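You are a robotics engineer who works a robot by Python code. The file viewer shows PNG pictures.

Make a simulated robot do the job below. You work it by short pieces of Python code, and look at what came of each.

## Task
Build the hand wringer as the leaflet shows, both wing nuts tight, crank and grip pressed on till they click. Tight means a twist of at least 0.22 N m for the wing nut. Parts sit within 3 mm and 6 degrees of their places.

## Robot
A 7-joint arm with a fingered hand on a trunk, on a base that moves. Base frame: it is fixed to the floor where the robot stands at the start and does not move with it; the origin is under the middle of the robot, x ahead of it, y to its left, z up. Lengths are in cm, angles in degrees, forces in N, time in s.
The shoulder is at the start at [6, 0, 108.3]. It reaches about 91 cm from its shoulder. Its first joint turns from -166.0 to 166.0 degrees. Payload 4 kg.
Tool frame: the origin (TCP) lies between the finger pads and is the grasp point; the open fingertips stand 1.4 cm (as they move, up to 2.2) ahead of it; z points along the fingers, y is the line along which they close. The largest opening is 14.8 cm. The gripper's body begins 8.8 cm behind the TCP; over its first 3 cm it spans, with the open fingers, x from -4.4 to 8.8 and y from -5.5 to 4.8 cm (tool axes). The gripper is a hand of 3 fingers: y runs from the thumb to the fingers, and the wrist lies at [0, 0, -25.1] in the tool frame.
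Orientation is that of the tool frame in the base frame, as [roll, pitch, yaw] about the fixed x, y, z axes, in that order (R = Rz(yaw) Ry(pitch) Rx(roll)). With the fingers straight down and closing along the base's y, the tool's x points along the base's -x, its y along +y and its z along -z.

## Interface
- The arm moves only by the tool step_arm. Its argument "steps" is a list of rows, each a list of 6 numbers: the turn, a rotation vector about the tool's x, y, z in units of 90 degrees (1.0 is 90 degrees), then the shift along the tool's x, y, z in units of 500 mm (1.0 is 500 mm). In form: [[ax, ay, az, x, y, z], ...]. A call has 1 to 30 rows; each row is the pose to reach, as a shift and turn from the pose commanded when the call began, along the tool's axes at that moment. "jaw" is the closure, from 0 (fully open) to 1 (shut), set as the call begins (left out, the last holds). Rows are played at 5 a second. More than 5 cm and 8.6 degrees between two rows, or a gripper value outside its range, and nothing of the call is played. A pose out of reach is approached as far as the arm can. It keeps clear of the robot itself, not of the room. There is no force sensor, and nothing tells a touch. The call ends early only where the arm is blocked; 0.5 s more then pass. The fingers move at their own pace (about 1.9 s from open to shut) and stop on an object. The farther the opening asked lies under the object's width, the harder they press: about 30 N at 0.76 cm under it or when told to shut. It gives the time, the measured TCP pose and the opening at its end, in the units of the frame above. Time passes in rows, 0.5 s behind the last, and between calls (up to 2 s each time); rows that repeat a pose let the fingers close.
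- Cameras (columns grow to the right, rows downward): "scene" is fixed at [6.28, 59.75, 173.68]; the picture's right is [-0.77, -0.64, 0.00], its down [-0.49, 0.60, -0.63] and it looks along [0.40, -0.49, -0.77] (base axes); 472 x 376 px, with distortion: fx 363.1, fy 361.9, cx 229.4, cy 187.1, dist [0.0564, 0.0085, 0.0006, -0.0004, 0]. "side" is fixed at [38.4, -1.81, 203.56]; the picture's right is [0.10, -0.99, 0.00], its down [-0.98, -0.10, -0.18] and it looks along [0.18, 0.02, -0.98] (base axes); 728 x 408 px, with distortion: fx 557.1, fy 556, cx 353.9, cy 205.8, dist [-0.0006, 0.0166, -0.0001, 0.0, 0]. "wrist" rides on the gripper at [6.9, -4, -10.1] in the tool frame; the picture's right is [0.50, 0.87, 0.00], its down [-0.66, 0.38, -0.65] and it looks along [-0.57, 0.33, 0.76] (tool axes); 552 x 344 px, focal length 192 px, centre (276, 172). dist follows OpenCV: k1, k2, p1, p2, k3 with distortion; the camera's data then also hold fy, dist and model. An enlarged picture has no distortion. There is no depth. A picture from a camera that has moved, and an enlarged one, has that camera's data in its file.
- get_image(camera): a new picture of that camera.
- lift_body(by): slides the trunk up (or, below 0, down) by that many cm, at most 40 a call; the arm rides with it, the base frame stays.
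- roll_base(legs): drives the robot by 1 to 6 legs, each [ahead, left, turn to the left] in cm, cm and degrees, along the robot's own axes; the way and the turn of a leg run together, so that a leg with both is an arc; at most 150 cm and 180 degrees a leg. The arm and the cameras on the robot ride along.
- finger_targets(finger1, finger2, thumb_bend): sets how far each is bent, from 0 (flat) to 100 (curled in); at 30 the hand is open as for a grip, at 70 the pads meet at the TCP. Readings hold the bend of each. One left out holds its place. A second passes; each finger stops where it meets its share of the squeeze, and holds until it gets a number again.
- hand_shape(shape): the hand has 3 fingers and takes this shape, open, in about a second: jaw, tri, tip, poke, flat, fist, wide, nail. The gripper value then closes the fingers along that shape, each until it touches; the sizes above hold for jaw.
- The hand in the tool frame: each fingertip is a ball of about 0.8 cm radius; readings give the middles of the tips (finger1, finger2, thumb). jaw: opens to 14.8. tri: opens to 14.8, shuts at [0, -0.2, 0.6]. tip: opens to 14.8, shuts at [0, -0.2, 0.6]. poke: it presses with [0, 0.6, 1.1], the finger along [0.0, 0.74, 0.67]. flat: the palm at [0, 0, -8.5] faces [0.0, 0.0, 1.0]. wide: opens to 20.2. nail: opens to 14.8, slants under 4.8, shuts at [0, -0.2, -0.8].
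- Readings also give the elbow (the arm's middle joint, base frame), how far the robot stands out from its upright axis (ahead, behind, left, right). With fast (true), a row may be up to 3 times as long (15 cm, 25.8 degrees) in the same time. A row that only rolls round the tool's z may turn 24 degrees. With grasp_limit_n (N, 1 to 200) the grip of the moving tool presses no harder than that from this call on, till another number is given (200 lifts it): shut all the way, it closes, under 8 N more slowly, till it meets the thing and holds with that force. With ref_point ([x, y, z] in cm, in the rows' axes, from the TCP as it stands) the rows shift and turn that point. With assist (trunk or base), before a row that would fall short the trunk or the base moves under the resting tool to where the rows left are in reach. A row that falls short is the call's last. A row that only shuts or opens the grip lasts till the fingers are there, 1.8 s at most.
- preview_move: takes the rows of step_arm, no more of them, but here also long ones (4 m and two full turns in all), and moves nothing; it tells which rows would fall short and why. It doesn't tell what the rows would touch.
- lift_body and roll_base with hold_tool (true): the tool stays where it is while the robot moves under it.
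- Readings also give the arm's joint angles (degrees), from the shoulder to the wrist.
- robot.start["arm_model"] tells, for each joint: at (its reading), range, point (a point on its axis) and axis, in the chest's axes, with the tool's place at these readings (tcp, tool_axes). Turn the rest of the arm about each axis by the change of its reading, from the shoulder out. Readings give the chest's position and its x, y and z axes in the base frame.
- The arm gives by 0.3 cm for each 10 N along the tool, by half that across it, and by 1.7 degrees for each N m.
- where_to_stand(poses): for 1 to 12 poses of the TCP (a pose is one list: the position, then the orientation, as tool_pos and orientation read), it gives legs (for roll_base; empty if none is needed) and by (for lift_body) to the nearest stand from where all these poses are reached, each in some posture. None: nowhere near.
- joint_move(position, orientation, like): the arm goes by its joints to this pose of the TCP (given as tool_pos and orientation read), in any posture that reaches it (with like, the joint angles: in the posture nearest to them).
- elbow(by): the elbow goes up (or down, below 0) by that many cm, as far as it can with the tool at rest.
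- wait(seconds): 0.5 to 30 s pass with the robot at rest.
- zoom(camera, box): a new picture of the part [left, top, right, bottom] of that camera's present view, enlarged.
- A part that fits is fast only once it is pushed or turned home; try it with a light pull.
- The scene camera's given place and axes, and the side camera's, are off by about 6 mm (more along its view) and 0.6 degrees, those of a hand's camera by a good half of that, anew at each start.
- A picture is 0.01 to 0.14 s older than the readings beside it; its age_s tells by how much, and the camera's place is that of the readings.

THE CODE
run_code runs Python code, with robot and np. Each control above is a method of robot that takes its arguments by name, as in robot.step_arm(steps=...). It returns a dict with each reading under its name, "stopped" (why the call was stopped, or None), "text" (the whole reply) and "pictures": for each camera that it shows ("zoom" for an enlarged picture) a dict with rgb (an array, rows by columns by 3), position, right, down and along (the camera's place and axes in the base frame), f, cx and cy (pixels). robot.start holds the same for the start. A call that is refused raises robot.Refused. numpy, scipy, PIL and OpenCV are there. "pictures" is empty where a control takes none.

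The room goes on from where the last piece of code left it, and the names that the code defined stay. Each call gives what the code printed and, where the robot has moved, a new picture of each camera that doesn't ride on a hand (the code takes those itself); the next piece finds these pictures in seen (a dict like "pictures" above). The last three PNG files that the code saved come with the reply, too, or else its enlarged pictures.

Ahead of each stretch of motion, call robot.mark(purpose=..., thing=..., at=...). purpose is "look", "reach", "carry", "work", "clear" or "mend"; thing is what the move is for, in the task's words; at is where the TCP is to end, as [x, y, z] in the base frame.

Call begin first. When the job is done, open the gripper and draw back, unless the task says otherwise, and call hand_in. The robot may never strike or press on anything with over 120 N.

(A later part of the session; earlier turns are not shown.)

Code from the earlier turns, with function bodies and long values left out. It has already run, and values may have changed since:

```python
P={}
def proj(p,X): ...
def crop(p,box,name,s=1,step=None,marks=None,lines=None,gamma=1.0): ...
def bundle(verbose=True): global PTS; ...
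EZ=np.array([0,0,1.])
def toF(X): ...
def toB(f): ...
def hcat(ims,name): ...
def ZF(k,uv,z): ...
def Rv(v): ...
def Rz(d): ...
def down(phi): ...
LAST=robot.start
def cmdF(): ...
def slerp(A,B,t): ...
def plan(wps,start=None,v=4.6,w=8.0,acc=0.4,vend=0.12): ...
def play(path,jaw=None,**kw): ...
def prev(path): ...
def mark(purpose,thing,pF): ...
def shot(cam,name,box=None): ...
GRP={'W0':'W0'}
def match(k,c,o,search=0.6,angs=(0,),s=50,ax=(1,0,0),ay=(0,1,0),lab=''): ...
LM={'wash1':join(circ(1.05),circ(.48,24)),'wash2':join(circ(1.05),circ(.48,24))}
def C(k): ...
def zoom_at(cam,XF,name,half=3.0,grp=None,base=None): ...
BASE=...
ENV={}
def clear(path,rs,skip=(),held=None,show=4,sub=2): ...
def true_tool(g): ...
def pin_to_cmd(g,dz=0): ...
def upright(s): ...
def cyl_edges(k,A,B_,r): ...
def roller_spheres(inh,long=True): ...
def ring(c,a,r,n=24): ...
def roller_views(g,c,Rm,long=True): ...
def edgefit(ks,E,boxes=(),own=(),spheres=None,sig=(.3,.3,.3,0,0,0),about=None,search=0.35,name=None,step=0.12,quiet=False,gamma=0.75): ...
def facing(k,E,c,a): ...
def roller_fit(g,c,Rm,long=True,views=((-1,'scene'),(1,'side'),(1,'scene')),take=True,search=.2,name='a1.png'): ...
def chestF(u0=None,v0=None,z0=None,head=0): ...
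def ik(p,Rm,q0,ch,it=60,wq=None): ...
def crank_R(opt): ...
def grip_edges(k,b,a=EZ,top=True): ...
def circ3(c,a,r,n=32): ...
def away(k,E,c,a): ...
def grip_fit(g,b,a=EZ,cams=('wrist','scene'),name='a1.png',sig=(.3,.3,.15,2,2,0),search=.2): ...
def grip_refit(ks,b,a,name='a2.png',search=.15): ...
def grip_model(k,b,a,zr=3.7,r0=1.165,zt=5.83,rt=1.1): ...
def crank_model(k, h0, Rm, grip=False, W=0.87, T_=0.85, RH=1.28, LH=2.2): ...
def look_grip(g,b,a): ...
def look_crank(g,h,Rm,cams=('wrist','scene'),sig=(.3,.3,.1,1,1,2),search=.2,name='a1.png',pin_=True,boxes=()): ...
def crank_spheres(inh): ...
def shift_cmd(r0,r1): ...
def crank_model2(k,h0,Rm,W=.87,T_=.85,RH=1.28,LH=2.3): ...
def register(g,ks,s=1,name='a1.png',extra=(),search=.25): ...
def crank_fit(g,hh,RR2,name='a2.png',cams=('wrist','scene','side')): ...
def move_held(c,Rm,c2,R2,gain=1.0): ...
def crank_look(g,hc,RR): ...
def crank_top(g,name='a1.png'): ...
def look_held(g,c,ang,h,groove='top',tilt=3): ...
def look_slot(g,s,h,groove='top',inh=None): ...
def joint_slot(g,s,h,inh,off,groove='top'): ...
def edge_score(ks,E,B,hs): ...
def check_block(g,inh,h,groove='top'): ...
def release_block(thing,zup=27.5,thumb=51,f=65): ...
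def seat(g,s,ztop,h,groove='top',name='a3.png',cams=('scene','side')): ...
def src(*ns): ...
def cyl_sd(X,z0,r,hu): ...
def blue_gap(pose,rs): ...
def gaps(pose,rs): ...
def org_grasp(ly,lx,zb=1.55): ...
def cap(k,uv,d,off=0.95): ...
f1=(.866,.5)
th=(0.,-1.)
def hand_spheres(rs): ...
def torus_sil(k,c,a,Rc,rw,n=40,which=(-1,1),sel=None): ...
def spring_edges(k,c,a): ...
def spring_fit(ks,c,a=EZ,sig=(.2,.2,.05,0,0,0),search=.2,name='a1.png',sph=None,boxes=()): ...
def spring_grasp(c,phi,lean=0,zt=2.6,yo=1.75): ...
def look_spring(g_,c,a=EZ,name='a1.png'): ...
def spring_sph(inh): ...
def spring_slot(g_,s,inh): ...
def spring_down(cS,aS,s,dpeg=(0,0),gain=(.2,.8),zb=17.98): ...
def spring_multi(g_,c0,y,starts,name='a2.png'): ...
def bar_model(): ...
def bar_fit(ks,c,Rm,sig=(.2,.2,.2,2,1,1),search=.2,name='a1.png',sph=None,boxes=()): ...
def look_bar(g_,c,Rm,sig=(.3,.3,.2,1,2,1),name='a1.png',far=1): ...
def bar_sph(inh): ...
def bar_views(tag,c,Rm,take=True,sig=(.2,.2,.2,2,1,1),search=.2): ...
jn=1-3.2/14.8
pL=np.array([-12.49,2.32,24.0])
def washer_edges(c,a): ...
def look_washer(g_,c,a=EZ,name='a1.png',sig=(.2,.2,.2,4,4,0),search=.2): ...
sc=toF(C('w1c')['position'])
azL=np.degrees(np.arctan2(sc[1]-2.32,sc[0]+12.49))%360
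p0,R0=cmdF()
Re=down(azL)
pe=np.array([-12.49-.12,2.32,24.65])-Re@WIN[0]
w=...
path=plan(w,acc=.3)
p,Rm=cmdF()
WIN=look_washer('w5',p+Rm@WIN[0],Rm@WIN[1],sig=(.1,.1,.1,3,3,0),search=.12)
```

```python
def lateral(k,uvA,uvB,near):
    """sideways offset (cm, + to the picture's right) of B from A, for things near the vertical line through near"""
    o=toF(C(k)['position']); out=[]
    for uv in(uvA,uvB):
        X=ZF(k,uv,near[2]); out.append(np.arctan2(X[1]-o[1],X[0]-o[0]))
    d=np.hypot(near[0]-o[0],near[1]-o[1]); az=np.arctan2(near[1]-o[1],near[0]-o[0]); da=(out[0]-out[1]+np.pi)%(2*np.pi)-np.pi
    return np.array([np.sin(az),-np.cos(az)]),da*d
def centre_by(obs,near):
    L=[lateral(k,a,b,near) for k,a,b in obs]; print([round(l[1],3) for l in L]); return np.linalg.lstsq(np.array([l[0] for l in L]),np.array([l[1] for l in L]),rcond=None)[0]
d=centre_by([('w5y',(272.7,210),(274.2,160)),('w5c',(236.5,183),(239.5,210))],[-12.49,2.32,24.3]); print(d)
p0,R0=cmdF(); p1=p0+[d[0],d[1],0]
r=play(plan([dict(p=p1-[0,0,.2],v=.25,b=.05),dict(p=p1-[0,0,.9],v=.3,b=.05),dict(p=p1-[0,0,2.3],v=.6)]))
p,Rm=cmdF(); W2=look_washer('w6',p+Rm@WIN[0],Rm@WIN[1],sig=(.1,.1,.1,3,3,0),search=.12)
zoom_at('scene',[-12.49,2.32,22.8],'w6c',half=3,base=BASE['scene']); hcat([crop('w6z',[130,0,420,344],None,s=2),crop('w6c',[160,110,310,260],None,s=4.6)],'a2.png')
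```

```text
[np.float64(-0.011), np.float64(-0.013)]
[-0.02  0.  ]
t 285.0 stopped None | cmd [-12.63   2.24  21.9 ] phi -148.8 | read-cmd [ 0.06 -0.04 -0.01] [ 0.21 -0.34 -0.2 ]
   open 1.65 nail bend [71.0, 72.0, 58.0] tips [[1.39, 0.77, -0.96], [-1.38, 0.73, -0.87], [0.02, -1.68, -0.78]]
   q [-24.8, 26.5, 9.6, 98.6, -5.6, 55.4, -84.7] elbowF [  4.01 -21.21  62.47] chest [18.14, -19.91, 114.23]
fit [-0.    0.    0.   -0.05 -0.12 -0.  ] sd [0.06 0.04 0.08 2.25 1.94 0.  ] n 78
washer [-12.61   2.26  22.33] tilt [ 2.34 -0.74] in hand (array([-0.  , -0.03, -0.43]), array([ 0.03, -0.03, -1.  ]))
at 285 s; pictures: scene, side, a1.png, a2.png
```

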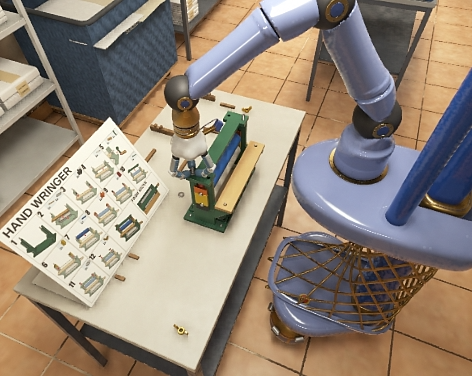

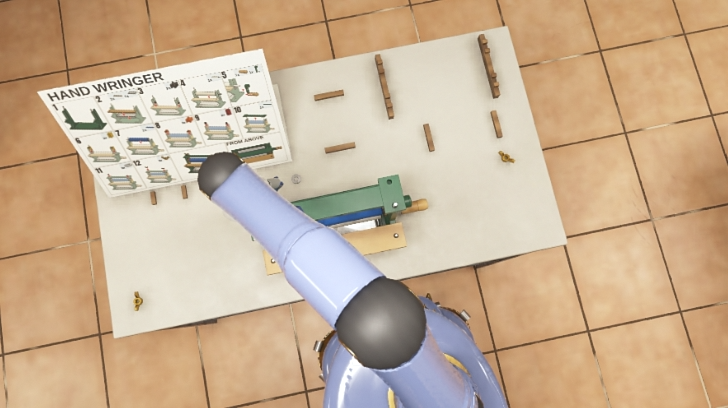

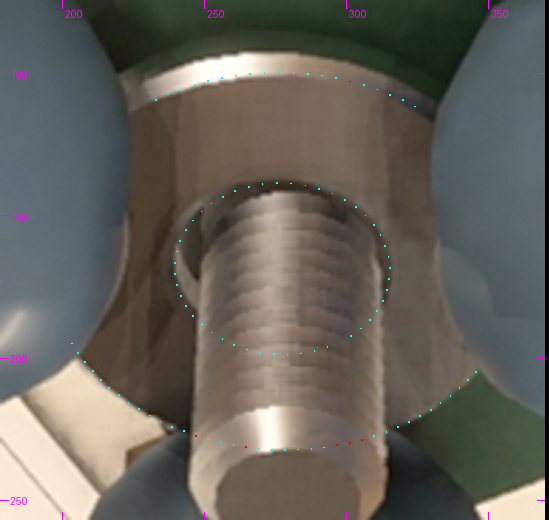

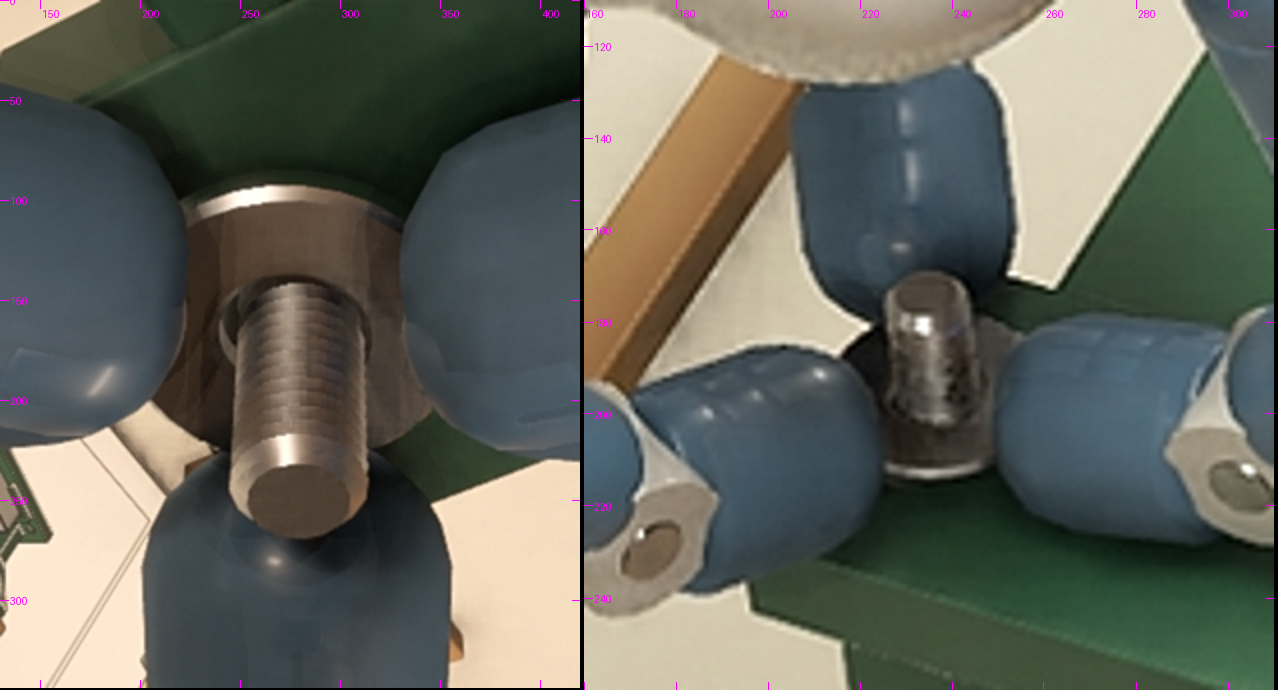

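```python
crop('w1',[0,0,552,344],'a1.png',s=2)
print(cap('w1z',(505.5,154.5),f1,.9),cap('w1z',(61.5,147.5),th,.9))
print(ENV['plate'],ENV['tray'],ENV['white'])
```

```text
[ 4.36 -2.25] [ 4.34 -2.04]
(array([0. , 0. , 0.6]), array([14.3,  6.7,  0.6]), array([[1., 0., 0.],
       [0., 1., 0.],
       [0., 0., 1.]])) (array([0. , 0. , 2.5]), array([10.33,  5.33,  1.28]), array([[1., 0., 0.],
       [0., 1., 0.],
       [0., 0., 1.]])) (array([ 0.2 , -0.05, 10.87]), array([10.7,  2. ,  2. ]), array([[1., 0., 0.],
       [0., 1., 0.],
       [0., 0., 1.]]))
at 285 s; pictures: a1.png
```

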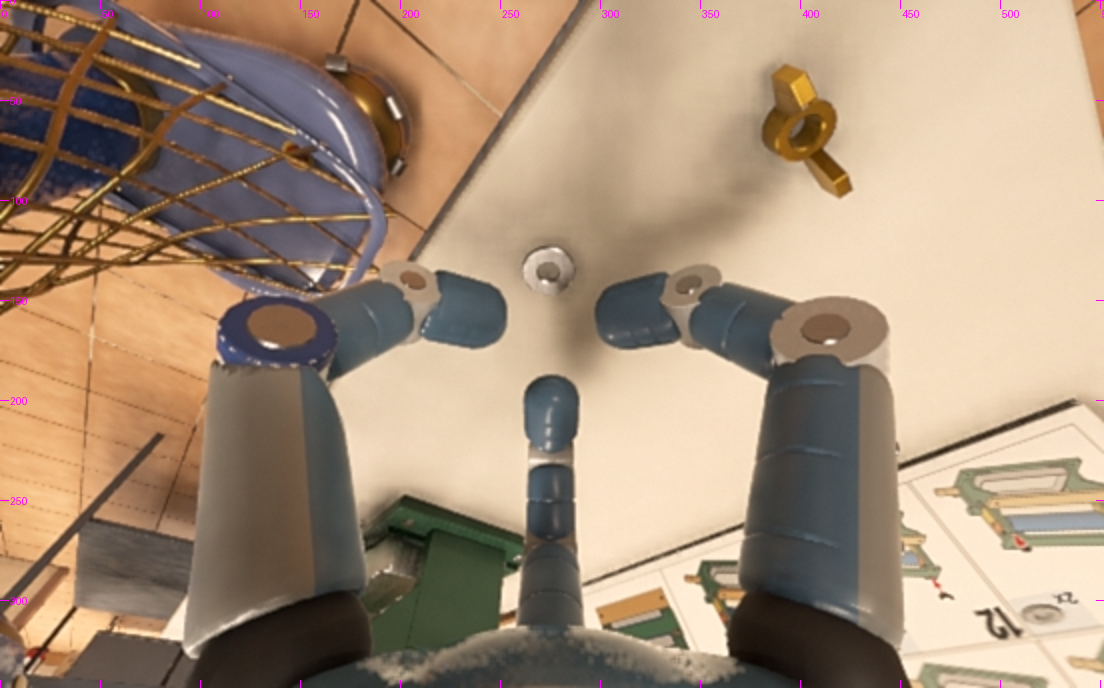

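```python
print(cap('w1',(413,164.5),f1,.9),cap('w1',(140.5,162.5),th,.9))
hand_spheres_jaw=hand_spheres
NAIL=[False]
def hand_spheres(rs):
    S,N=hand_spheres_jaw(rs)
    if not NAIL[0]: return S,N
    S=S.copy(); i=0
    for d,r in zip(((.866,.5),(-.866,.5),(0,-1)),rs if np.ndim(rs) else [rs]*3):
        tip=np.array([r,-.82]); dj=np.array([r+1.95,-2.15]); mj=np.array([5.9+(r-2.4)*.45,-4.95]); b=np.array([4.1,-8.6])
        pts=[(tip,.55)]+[(tip+(dj-tip)*t,rr) for t,rr in((.25,.8),(.6,.95),(1,1.05))]+[(dj+(mj-dj)*t,rr) for t,rr in((.33,.95),(.66,.95),(1,1.25))]+[(mj+(b-mj)*t,1.05) for t in(.25,.5,.75,1)]
        for q,rr in pts: S[i]=[d[0]*q[0],d[1]*q[0],q[1],rr]; i+=1
    return S,N
NAIL[0]=True; cW=np.array([-5.67,11.85,.2])
for phi in(225,235,245,255):
    print(phi); clear([(np.array([cW[0],cW[1],z]),down(phi)) for z in(20,16,12,8,4,2,-.2)],2.4,skip=('table',),show=5)
```

```text
[ 5.99 -4.99] [ 5.9  -4.82]
225
clear: [('tray', (0.02, 'f1', 6)), ('plate', (0.16, 'f1', 6)), ('leaf', (1.93, 'th', 6)), ('white', (2.95, 'f1', 3)), ('barW', (2.98, 'f1', 1))] | max wrist dist 53.6
235
clear: [('tray', (0.27, 'f1', 6)), ('plate', (0.37, 'f1', 6)), ('leaf', (1.42, 'th', 6)), ('white', (3.3, 'f1', 3)), ('barW', (3.33, 'f1', 1))] | max wrist dist 53.6
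245
clear: [('tray', (0.7, 'f1', 6)), ('plate', (0.71, 'f1', 6)), ('leaf', (0.82, 'th', 6)), ('white', (3.82, 'f1', 4)), ('barW', (3.85, 'f1', 1))] | max wrist dist 53.6
255
clear: [('leaf', (0.12, 'th', 6)), ('plate', (1.16, 'f1', 6)), ('tray', (1.29, 'f1', 6)), ('barW', (4.14, 'forearm', 6)), ('white', (4.48, 'f1', 4))] | max wrist dist 53.6
at 285 s; pictures: none, as the robot has not moved
```

```python
p0,R0=cmdF(); mark('clear','left washer',p0+[0,0,4.2])
r=play([(p0,R0)]*3+plan([dict(p=p0+[0,0,4.2],v=1.6)],vend=.4),jaw=jn,grasp_limit_n=10)
zoom_at('scene',[-12.49,2.32,22.8],'w7c',half=3,base=BASE['scene']); crop('w7c',[160,110,310,260],'a2.png',s=4.6)
p0,R0=cmdF(); Rg=down(244); pre=np.array([cW[0]-.12,cW[1],3.6])
w=[dict(p=[-7.5,10.5,26.5],R=slerp(R0,Rg,.7),b=3),dict(p=pre+[0,0,12],R=Rg,b=4),dict(p=pre,v=2.8)]
path=plan(w); clear(path,2.4,show=5)
mark('reach','right washer',[cW[0],cW[1],-.35]); r=play(path,grasp_limit_n=5)
shot('wrist','w8'); GRP['w8']='w8'; pin_to_cmd('w8'); zoom_at('wrist',cW+[0,0,1.5],'w8z',half=4,grp='w8',base=P['w8'])
m=match('w8z',cW,LM['wash2'],search=.5); print(m['c'],m['score'])
crop('w8',[0,0,552,344],'a1.png',s=2,marks=[proj(C('w8'),toB(m['c']))])
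```

```text
t 287.4 stopped None | cmd [-12.63   2.24  26.1 ] phi -148.8 | read-cmd [ 0.02  0.04 -0.01] [ 0.15 -0.26 -0.2 ]
   open 3.22 nail bend [67.0, 66.0, 54.0] tips [[1.98, 1.26, -0.92], [-1.98, 1.21, -0.82], [0.03, -2.46, -0.8]]
   q [-24.3, 23.4, 10.2, 95.5, -5.0, 61.5, -85.1] elbowF [  4.51 -22.43  63.34] chest [18.16, -19.91, 114.22]
clear: [('leaf', (2.07, 'th', 11)), ('tray', (2.47, 'f1', 11)), ('studL', (2.6, 'f1', 0)), ('barW', (3.44, 'f1', 5)), ('plate', (3.63, 'f1', 11))] | max wrist dist 54.0
t 290.3 stopped None | cmd [-5.79 11.85  3.6 ] phi -116.0 | read-cmd [ 0.14 -0.    0.05] [-0.    0.   -0.13]
   open 3.22 nail bend [67.0, 66.0, 54.0] tips [[1.98, 1.26, -0.92], [-1.98, 1.21, -0.82], [0.03, -2.46, -0.8]]
   q [-12.8, 53.6, 10.4, 87.7, -13.0, 39.9, -125.0] elbowF [ 5.24 -9.11 50.98] chest [18.08, -19.76, 114.42]
[-5.89 11.81  0.2 ] 2.190695
at 290 s; pictures: scene, side, a2.png, a1.png
```

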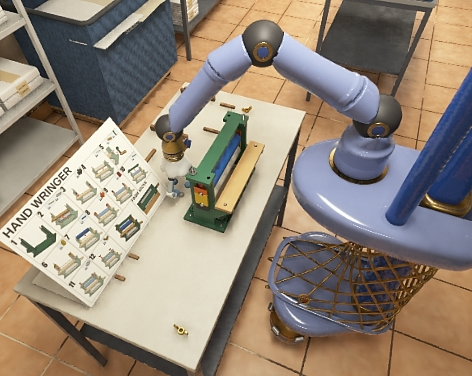

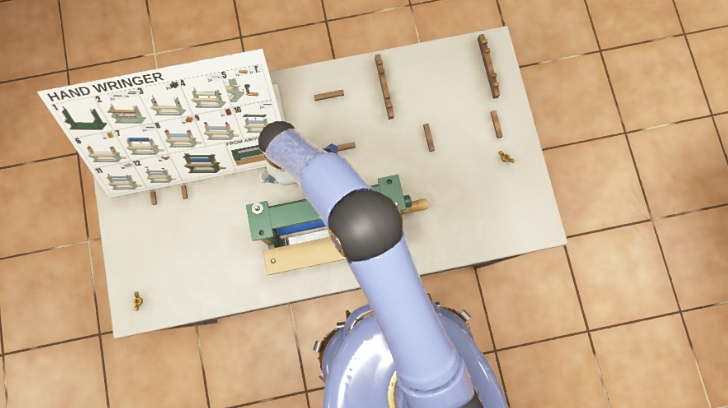

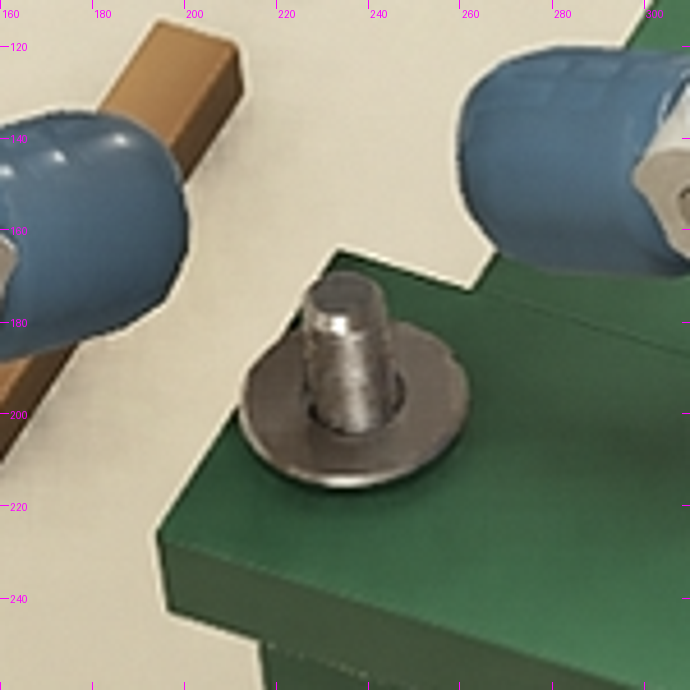

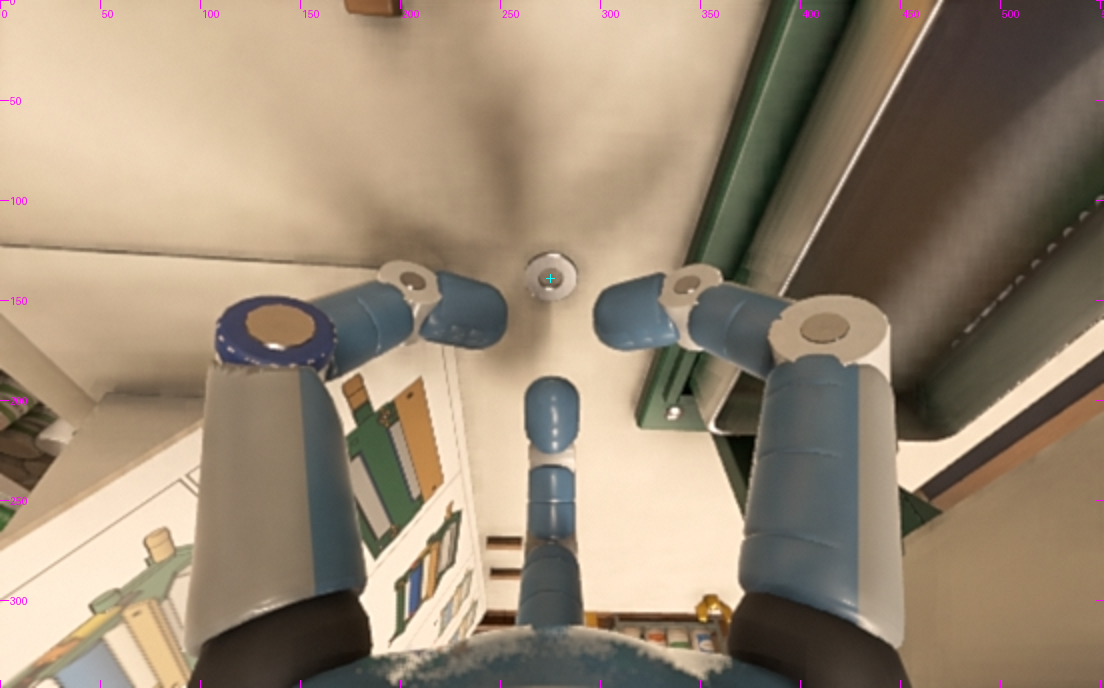

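```python
c=m['c']; g=np.array([c[0]+.03,c[1],-0.48])
r=play(plan([dict(p=g+[0,0,1.0],v=1.4,b=.3),dict(p=g,v=.45)]))
shot('wrist','w9'); GRP['w9']='w9'; pin_to_cmd('w9'); zoom_at('wrist',c+[0,0,.3],'w9z',half=3.5,grp='w9',base=P['w9'])
m2=match('w9z',c,LM['wash2'],search=.5); print(m2['c'],m2['score'],m2['uv'])
crop('w9z',[0,0,552,344],'a2.png',s=2,marks=[m2['uv']])
```

```text
t 291.7 stopped None | cmd [-5.86 11.81 -0.48] phi -116.0 | read-cmd [0.16 0.08 0.19] [ 0.09 -0.04 -0.13]
   open 3.26 nail bend [67.0, 67.0, 54.0] tips [[1.98, 1.26, -0.92], [-1.98, 1.15, -0.92], [-0.03, -2.38, -0.95]]
   q [-13.4, 58.5, 9.8, 86.1, -14.0, 36.5, -124.2] elbowF [ 4.68 -7.84 48.62] chest [18.06, -19.77, 114.43]
[-5.69 11.77  0.2 ] 2.4229338 (np.float64(272.76395831137205), np.float64(145.8791773773453))
at 292 s; pictures: scene, side, a2.png
```

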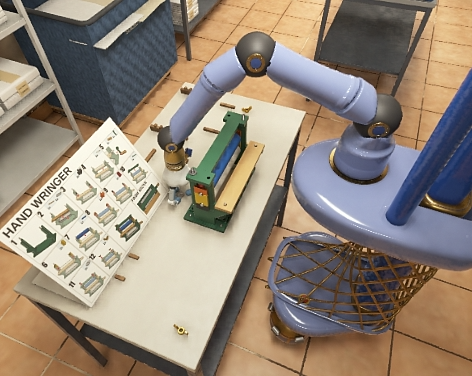

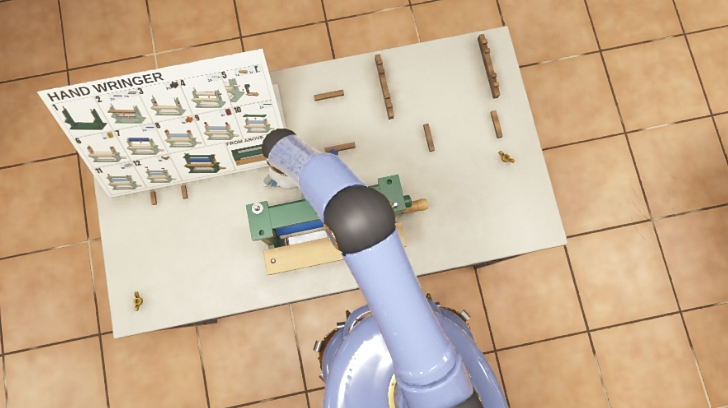

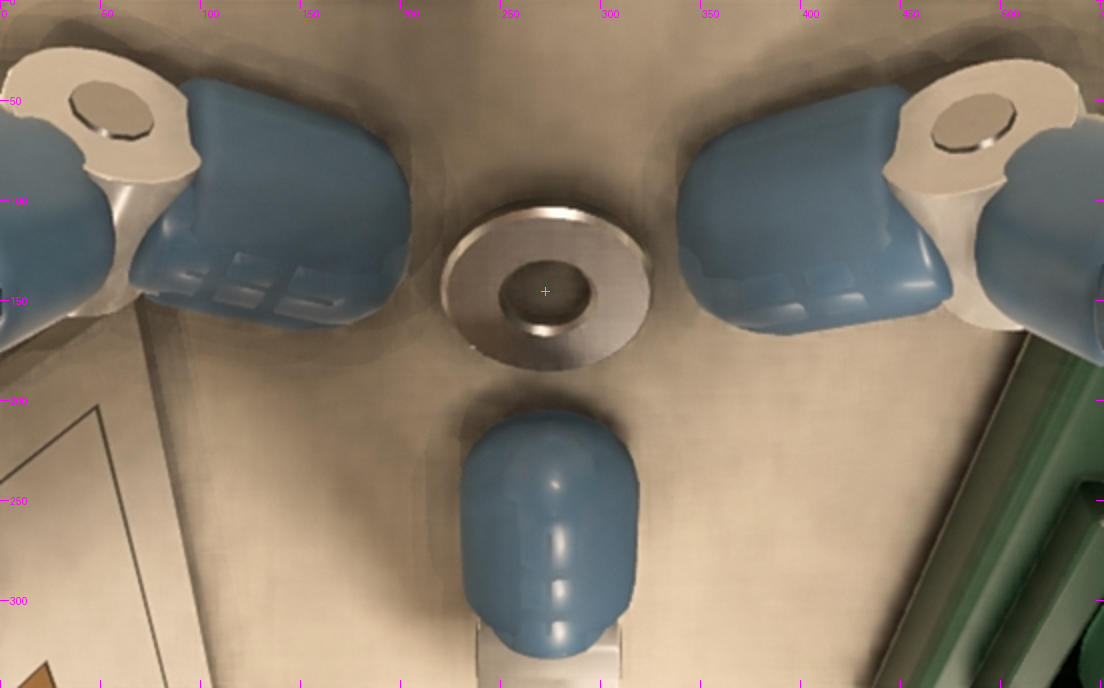

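```python
r=play([cmdF()],jaw=1.0,grasp_limit_n=5)
p0,R0=cmdF(); mark('carry','right washer',[12.49,-2.32,21.9])
r=play([(p0,R0)]*1+[(p0+[0,0,z],R0) for z in(.4,1.2,2.0,2.7)])
p,Rm=cmdF(); WIN=look_washer('w10',p+Rm@[0,0,-.45]); crop('w10z',[0,0,552,344],'a2.png',s=2)
```

```text
t 292.4 stopped None | cmd [-5.86 11.81 -0.48] phi -116.0 | read-cmd [0.18 0.11 0.22] [ 0.04  0.09 -0.23]
   open 2.01 nail bend [71.0, 71.0, 59.0] tips [[1.41, 0.82, -0.78], [-1.48, 0.76, -0.85], [0.02, -1.76, -0.79]]
   q [-13.4, 58.5, 9.8, 86.1, -14.0, 36.5, -124.2] elbowF [ 4.43 -8.07 48.48] chest [18.07, -19.77, 114.42]
t 293.7 stopped None | cmd [-5.86 11.81  2.22] phi -116.0 | read-cmd [ 0.32  0.01 -0.02] [-0.05  0.13 -0.23]
   open 1.78 nail bend [72.0, 71.0, 58.0] tips [[1.32, 0.83, -0.98], [-1.42, 0.79, -0.94], [-0.01, -1.71, -0.93]]
   q [-12.7, 55.2, 10.5, 87.5, -13.8, 38.5, -124.3] elbowF [ 5.09 -8.73 50.53] chest [18.08, -19.77, 114.42]
fit [ 0.01 -0.   -0.    0.11  0.48 -0.  ] sd [0.12 0.03 0.14 2.8  2.09 0.  ] n 75
washer [-5.9  11.87  2.75] tilt [3.15 0.6 ] in hand (array([-0.06, -0.04, -0.53]), array([ 0.04, -0.03, -1.  ]))
at 294 s; pictures: scene, side, a1.png, a2.png
```

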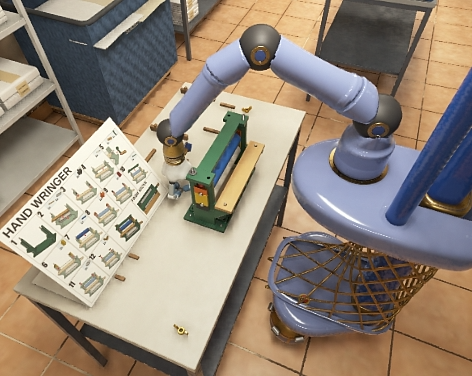

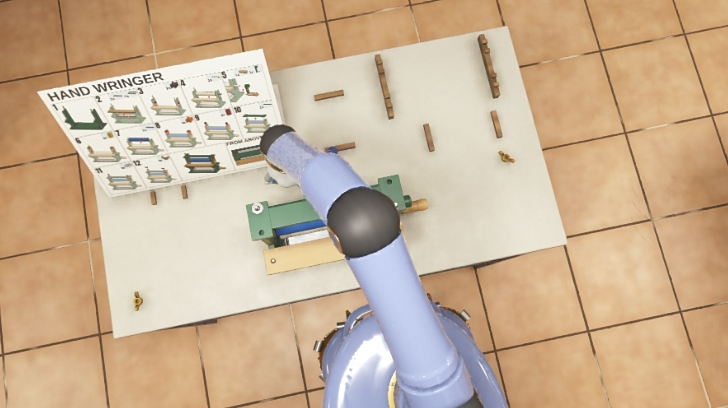

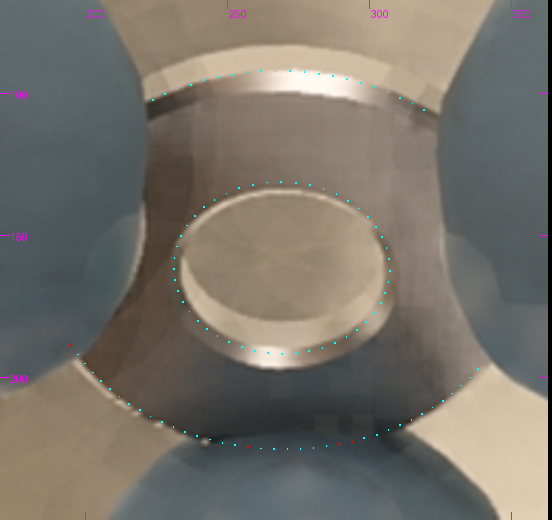

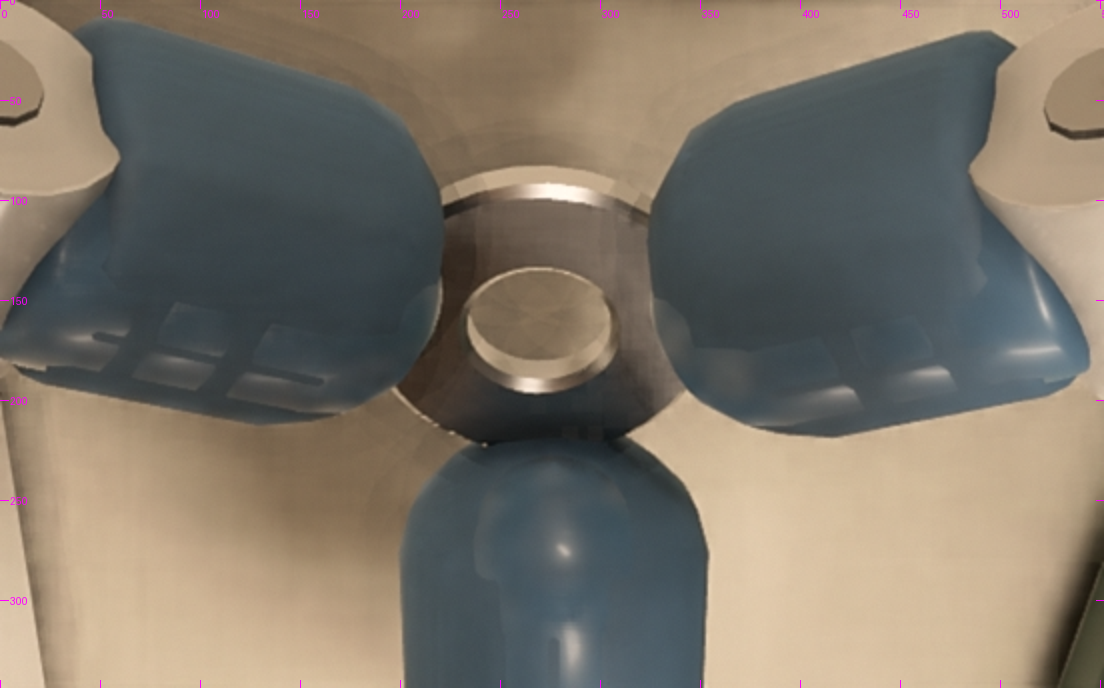

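```python
azR=np.degrees(np.arctan2(sc[1]+2.32,sc[0]-12.49))%360; print(azR)
WIN=(np.array([-.03,-.04,-.46]),WIN[1])
p0,R0=cmdF(); Re=down(azR); pe=np.array([12.49-.1,-2.3,24.6])-Re@WIN[0]
w=[dict(p=p0+[0.3,0,4],v=2.2,b=2),dict(p=[-1,12,25.5],R=slerp(R0,Re,.3),b=5),dict(p=pe+[-2,1.5,3],R=Re,b=2),dict(p=pe+[0,0,1.2],v=2,b=.6),dict(p=pe,v=.8)]
path=plan(w,acc=.3); clear(path[:-2],1.7,show=5); r=play(path)
p,Rm=cmdF(); WIN=look_washer('w11',p+Rm@WIN[0],Rm@WIN[1],sig=(.1,.1,.1,3,3,0),search=.12)
zoom_at('wrist',[12.49,-2.32,23.4],'w11y',half=3,grp='w11',base=P['w11']); zoom_at('scene',[12.49,-2.32,24],'w11c',half=3,base=BASE['scene'])
crop('w11y',[190,80,360,290],'a2.png',s=4); crop('w11c',[185,140,285,240],'a3.png',s=8)
```

```text
199.6592397509539
clear: [('studR', (2.34, 'th', 11)), ('leaf', (2.34, 'th', 0)), ('tray', (2.84, 'f1', 0)), ('table', (3.68, 'f1', 0)), ('barW', (3.74, 'f1', 4))] | max wrist dist 52.8
t 297.0 stopped None | cmd [12.36 -2.34 24.14] phi -160.3 | read-cmd [0.2  0.02 0.01] [ 0.07 -0.19 -0.19]
   open 1.68 nail bend [72.0, 72.0, 58.0] tips [[1.27, 0.67, -0.79], [-1.28, 0.66, -0.86], [-0.01, -1.71, -0.93]]
   q [2.8, 7.1, 2.7, 122.4, -0.6, 50.5, -109.5] elbowF [ 11.85 -29.75  66.69] chest [18.06, -19.77, 114.37]
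fit [ 0.    0.    0.    0.04 -0.15  0.  ] sd [0.05 0.05 0.08 2.28 2.06 0.  ] n 68
washer [12.4  -2.25 24.61] tilt [ 1.1 -1.3] in hand (array([-0.08, -0.07, -0.47]), array([ 0.03, -0.01, -1.  ]))
at 297 s; pictures: scene, side, a1.png, a2.png, a3.png
```

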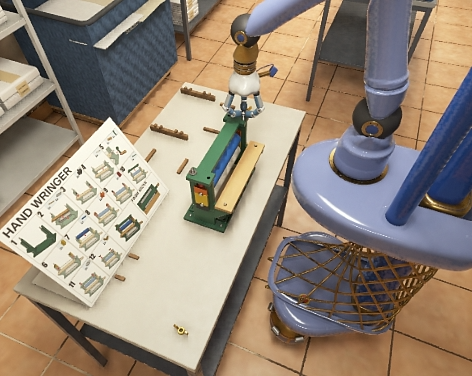

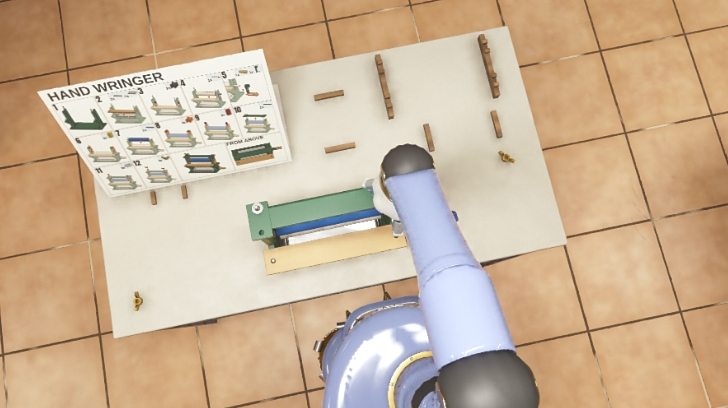

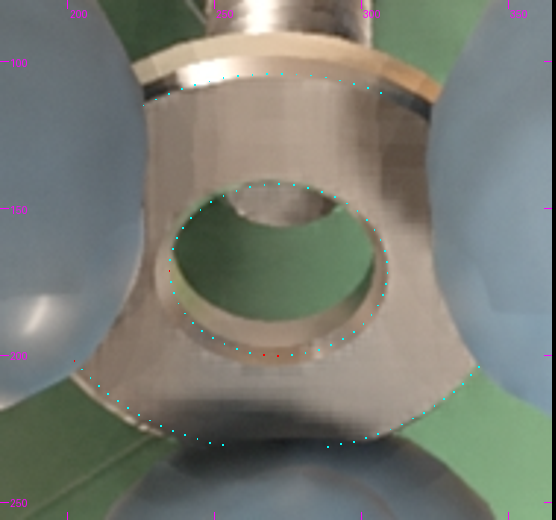

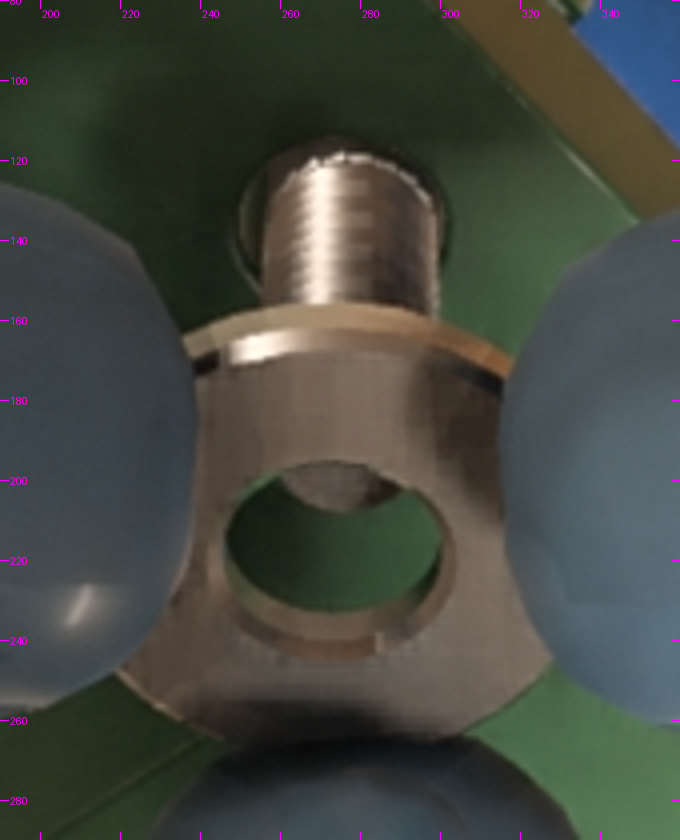

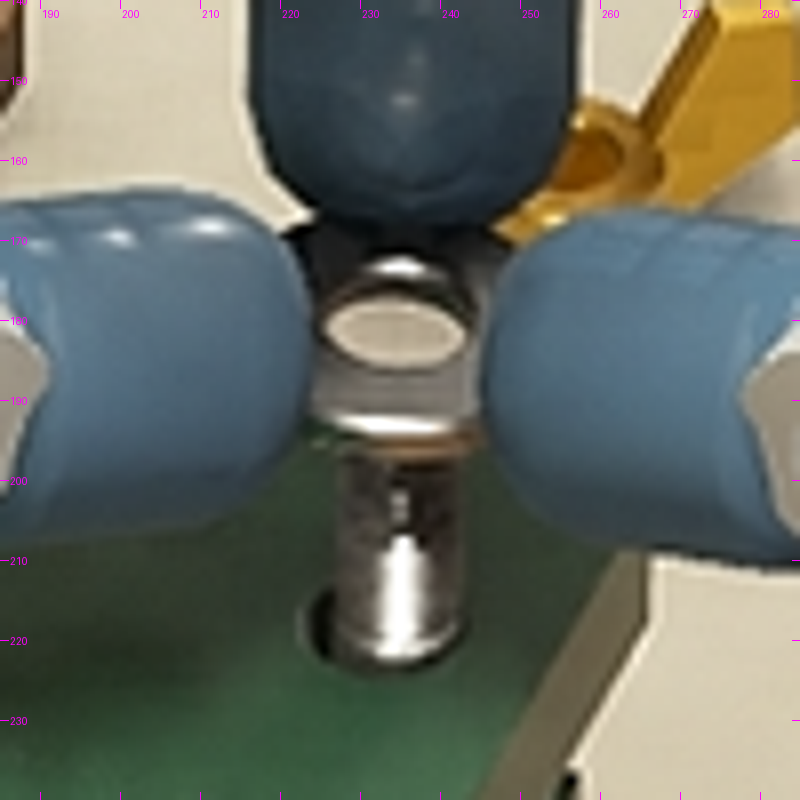

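```python
d=centre_by([('w11y',(273.1,215),(277.6,150)),('w11c',(234.4,181.5),(235.0,208))],[12.49,-2.32,24.3]); print(d)
p0,R0=cmdF(); p1=p0+[d[0],d[1],0]
r=play(plan([dict(p=p1-[0,0,.2],v=.25,b=.05),dict(p=p1-[0,0,.9],v=.3,b=.05),dict(p=p1-[0,0,2.27],v=.6)]))
p,Rm=cmdF(); W2=look_washer('w12',p+Rm@WIN[0],Rm@WIN[1],sig=(.1,.1,.1,3,3,0),search=.12,name=None)
zoom_at('scene',[12.49,-2.32,22.8],'w12c',half=3,base=BASE['scene']); hcat([crop('w12z',[130,0,420,344],None,s=2),crop('w12c',[160,110,310,260],None,s=4.6)],'a2.png')
ims=[]
for n in('nutB','nutA'):
    c=toF(PTS[n])
    for cam in('side','scene'):
        zoom_at(cam,c,n+cam,half=2.5,base=BASE[cam]); uv=proj(C(n+cam),toB(c)); hw=2.6*C(n+cam)['f']/np.linalg.norm(toB(c)-C(n+cam)['position']); ims.append(crop(n+cam,[uv[0]-hw,uv[1]-hw,uv[0]+hw,uv[1]+hw],None,s=175/hw))
hcat(ims,'a1.png')
```

```text
[np.float64(-0.053), np.float64(0.071)]
[ 0.   -0.07]
t 298.5 stopped None | cmd [12.37 -2.42 21.87] phi -160.3 | read-cmd [ 0.17 -0.1   0.09] [ 0.07 -0.19 -0.19]
   open 1.67 nail bend [72.0, 72.0, 58.0] tips [[1.31, 0.69, -0.88], [-1.41, 0.68, -0.75], [-0.01, -1.71, -0.93]]
   q [2.8, 9.3, 2.7, 124.2, -0.8, 46.4, -109.2] elbowF [ 12.47 -28.32  66.83] chest [18.06, -19.77, 114.37]
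fit [ 0.   -0.    0.    0.23  0.27 -0.  ] sd [0.05 0.05 0.08 2.24 2.12 0.  ] n 69
washer [12.46 -2.31 22.33] tilt [ 2.54 -2.48] in hand (array([-0.07, -0.12, -0.46]), array([ 0.06, -0.03, -1.  ]))
at 299 s; pictures: scene, side, a2.png, a1.png
```

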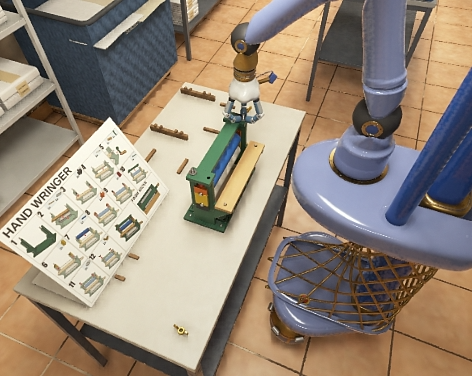

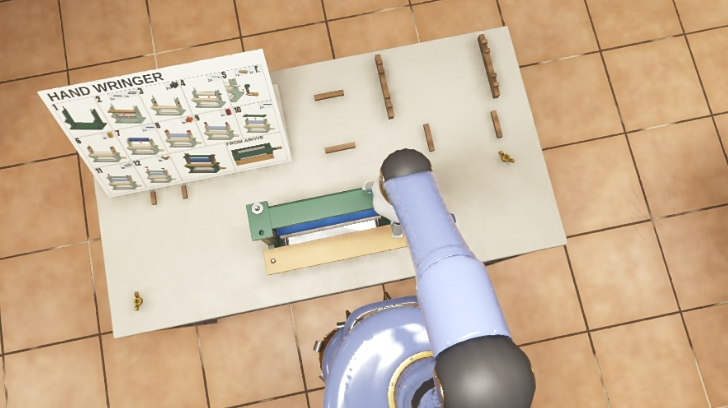

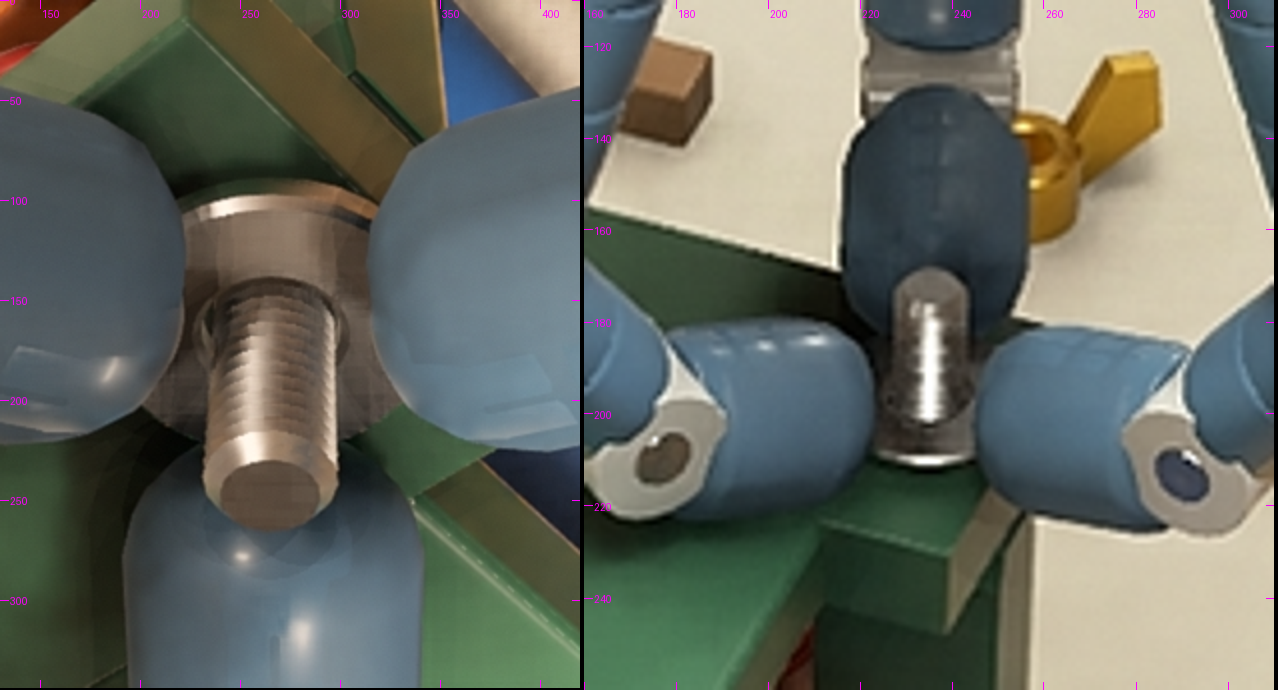

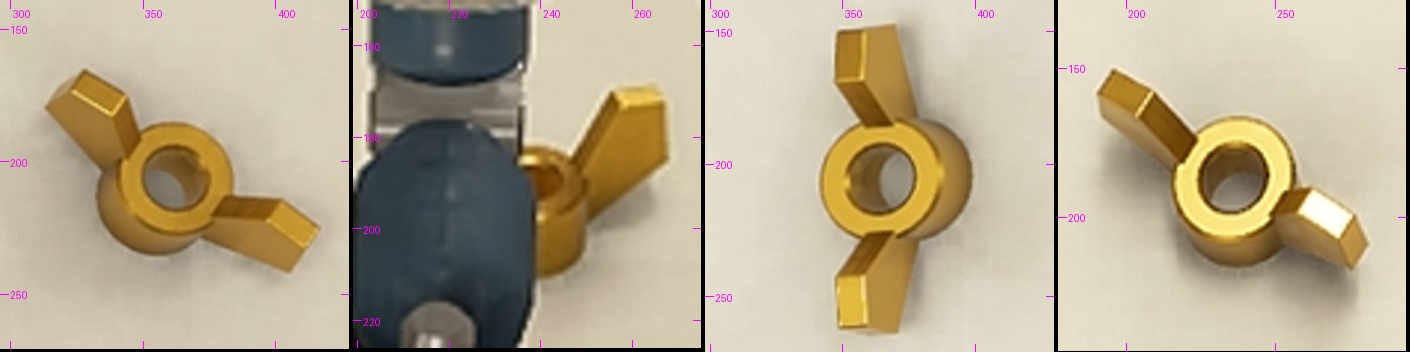

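```python
NUT=dict(r=.85,h=1.16,b=.46,t=.19,prof=[(.75,1.16),(1.42,2.25),(1.95,2.25),(2.08,1.3),(.82,.3)])
def nut_edges(k,c,Rm):
    """c: centre of the nut's bottom, Rm: x along the wings"""
    n=NUT; a=Rm[:,2]; c=np.array(c,float); o=toF(C(k)['position']); E=circ3(c+a*n['h'],a,n['r']-.03,28)+circ3(c+a*n['h'],a,n['b']+.03,20)
    E+=[e for e in circ3(c+a*.03,a,n['r'],28) if ((e[0]+e[1])/2-c)@(o-c-a*((o-c)@a))>0]+cyl_edges(k,c+a*.05,c+a*(n['h']-.05),n['r'])
    pr=n['prof']
    for s in(-1,1):
        V=lambda i,y:c+Rm@[s*pr[i][0],y*n['t'],pr[i][1]]
        ys=np.sign((o-c)@Rm[:,1]); nr=[]
        for i in range(4):
            d=np.array(pr[i+1])-pr[i]; nn=Rm@[-s*d[1],0,d[0]]; nr.append(nn@(o-V(i,0))>0)
        for i in range(4):
            E.append((V(i,ys),V(i+1,ys)))
            if nr[i]: E.append((V(i,-ys),V(i+1,-ys)))
        for i in range(1,4):
            if nr[i-1] or nr[i]: E.append((V(i,1),V(i,-1)))
    return E
def nut_fit(ks,c,Rm,sig=(.2,.2,.1,0,0,5),search=.2,name='a1.png',sph=None,boxes=()):
    c=np.array(c,float)
    for rep in range(3):
        x=edgefit(ks,{k:nut_edges(k,c,Rm) for k in ks},own=[(c+Rm[:,2]*.56,np.array([.6,.6,.56]),Rm)],boxes=boxes,spheres=sph,sig=sig,about=c+Rm[:,2],search=[search,.1,.05][rep],step=.06,name=name if rep==2 else None,quiet=True)
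        Rr=Rv(np.radians(x[3:])); c=c+Rm[:,2]-Rr@Rm[:,2]+x[:3]; Rm=Rr@Rm
    print('nut bottom',c,'tilt',Rm[:2,2]*57.3,'wings %.1f'%np.degrees(np.arctan2(Rm[1,0],Rm[0,0]))); return c,Rm
cA,RA=nut_fit(['nutAside','nutAscene'],[-44.31,-8.13,0],Rz(85))
cB_,RB_=nut_fit(['nutBside'],[42.07,6.9,0],Rz(-50),sig=(.2,.2,.02,0,0,5),name='a2.png')
```

```text
nut bottom [-44.32  -8.16   0.03] tilt [-0. -0.] wings 82.6
nut bottom [42.05  6.86 -0.  ] tilt [0. 0.] wings -48.3
at 299 s; pictures: a1.png, a2.png
```

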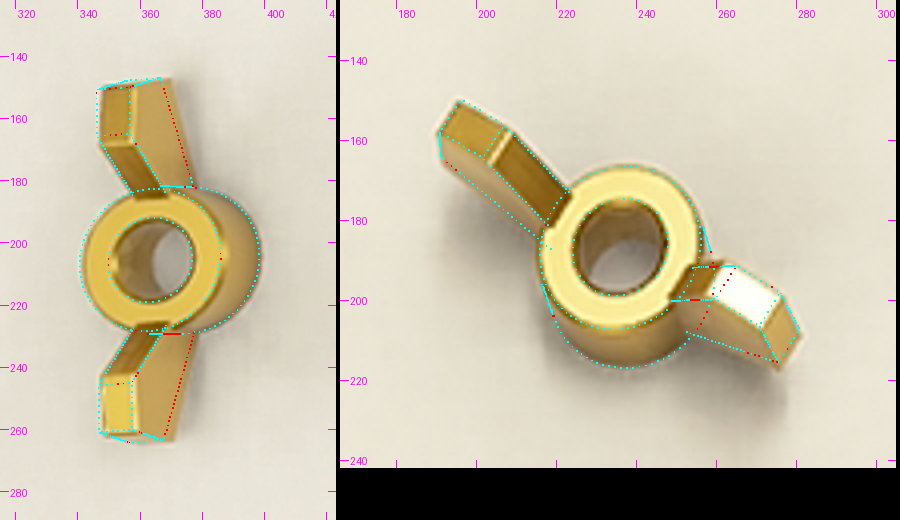

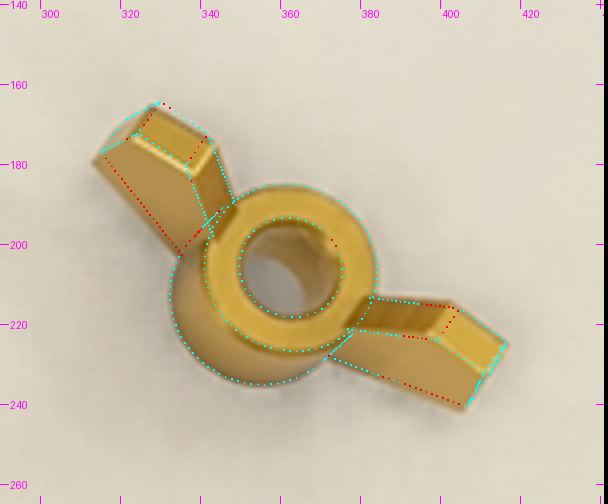

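```python
NUT.update(t=.185,prof=[(.72,1.16),(1.3,2.2),(1.95,2.2),(2.1,1.1),(.82,.2)])
cB_,RB_=nut_fit(['nutBside'],cB_,RB_,sig=(.2,.2,.02,0,0,5),name='a2.png'); cA,RA=nut_fit(['nutAside','nutAscene'],cA,RA)
p0,R0=cmdF(); up=(p0+[0,0,4.2],R0)
for phi in(221.7,210):
    Rg=down(phi); pre=np.array([cB_[0]-.15,cB_[1]+.05,4.2])
    w=[dict(p=[26,2,27],R=slerp(R0,Rg,.4),b=7),dict(p=pre+[-1,0,7],R=Rg,b=4),dict(p=pre,v=2.5),dict(p=pre-[0,0,4.4])]
    path=plan(w,start=up); clear(path,2.7,show=4); rr=prev([up]+path); print(rr.keys())
    print(ik(pre-[0,0,4.4],Rg,[20,50,-8,95,14,35,-150],chestF())[:2])
```

```text
nut bottom [42.05  6.86  0.  ] tilt [0. 0.] wings -47.6
nut bottom [-44.31  -8.15   0.02] tilt [-0.  0.] wings 82.9
clear: [('nutB', (0.06, 'f1', 12)), ('table', (0.07, 'f1', 13)), ('stk2', (2.48, 'th', 13)), ('studR', (2.92, 'f2', 0))] | max wrist dist 54.3
15 rows; every row is in reach
fingertips at the last pose, as now bent (base frame): [[73.8, -33.9, 81.0], [75.3, -31.6, 80.9], [76.6, -34.0, 81.0]]
dict_keys(['stopped', 'text', 'every row is in reach', 'fingertips at the last pose, as now bent (base frame)', 'pictures'])
(array([  30.74,   59.39,   -4.92,   82.9 ,    6.89,   38.  , -170.4 ]), np.float64(0.00010270269083157895))
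clear: [('table', (0.07, 'f1', 13)), ('nutB', (0.1, 'f2', 13)), ('studR', (2.93, 'f2', 0)), ('stk2', (3.22, 'f2', 13))] | max wrist dist 54.3
15 rows; every row is in reach
fingertips at the last pose, as now bent (base frame): [[73.7, -33.6, 81.0], [75.6, -31.7, 80.9], [76.4, -34.3, 81.0]]
dict_keys(['stopped', 'text', 'every row is in reach', 'fingertips at the last pose, as now bent (base frame)', 'pictures'])
(array([  29.08,   59.55,   -7.45,   82.9 ,   10.41,   38.22, -161.09]), np.float64(8.490120182615478e-05))
at 299 s; pictures: scene, side, a2.png, a1.png
```

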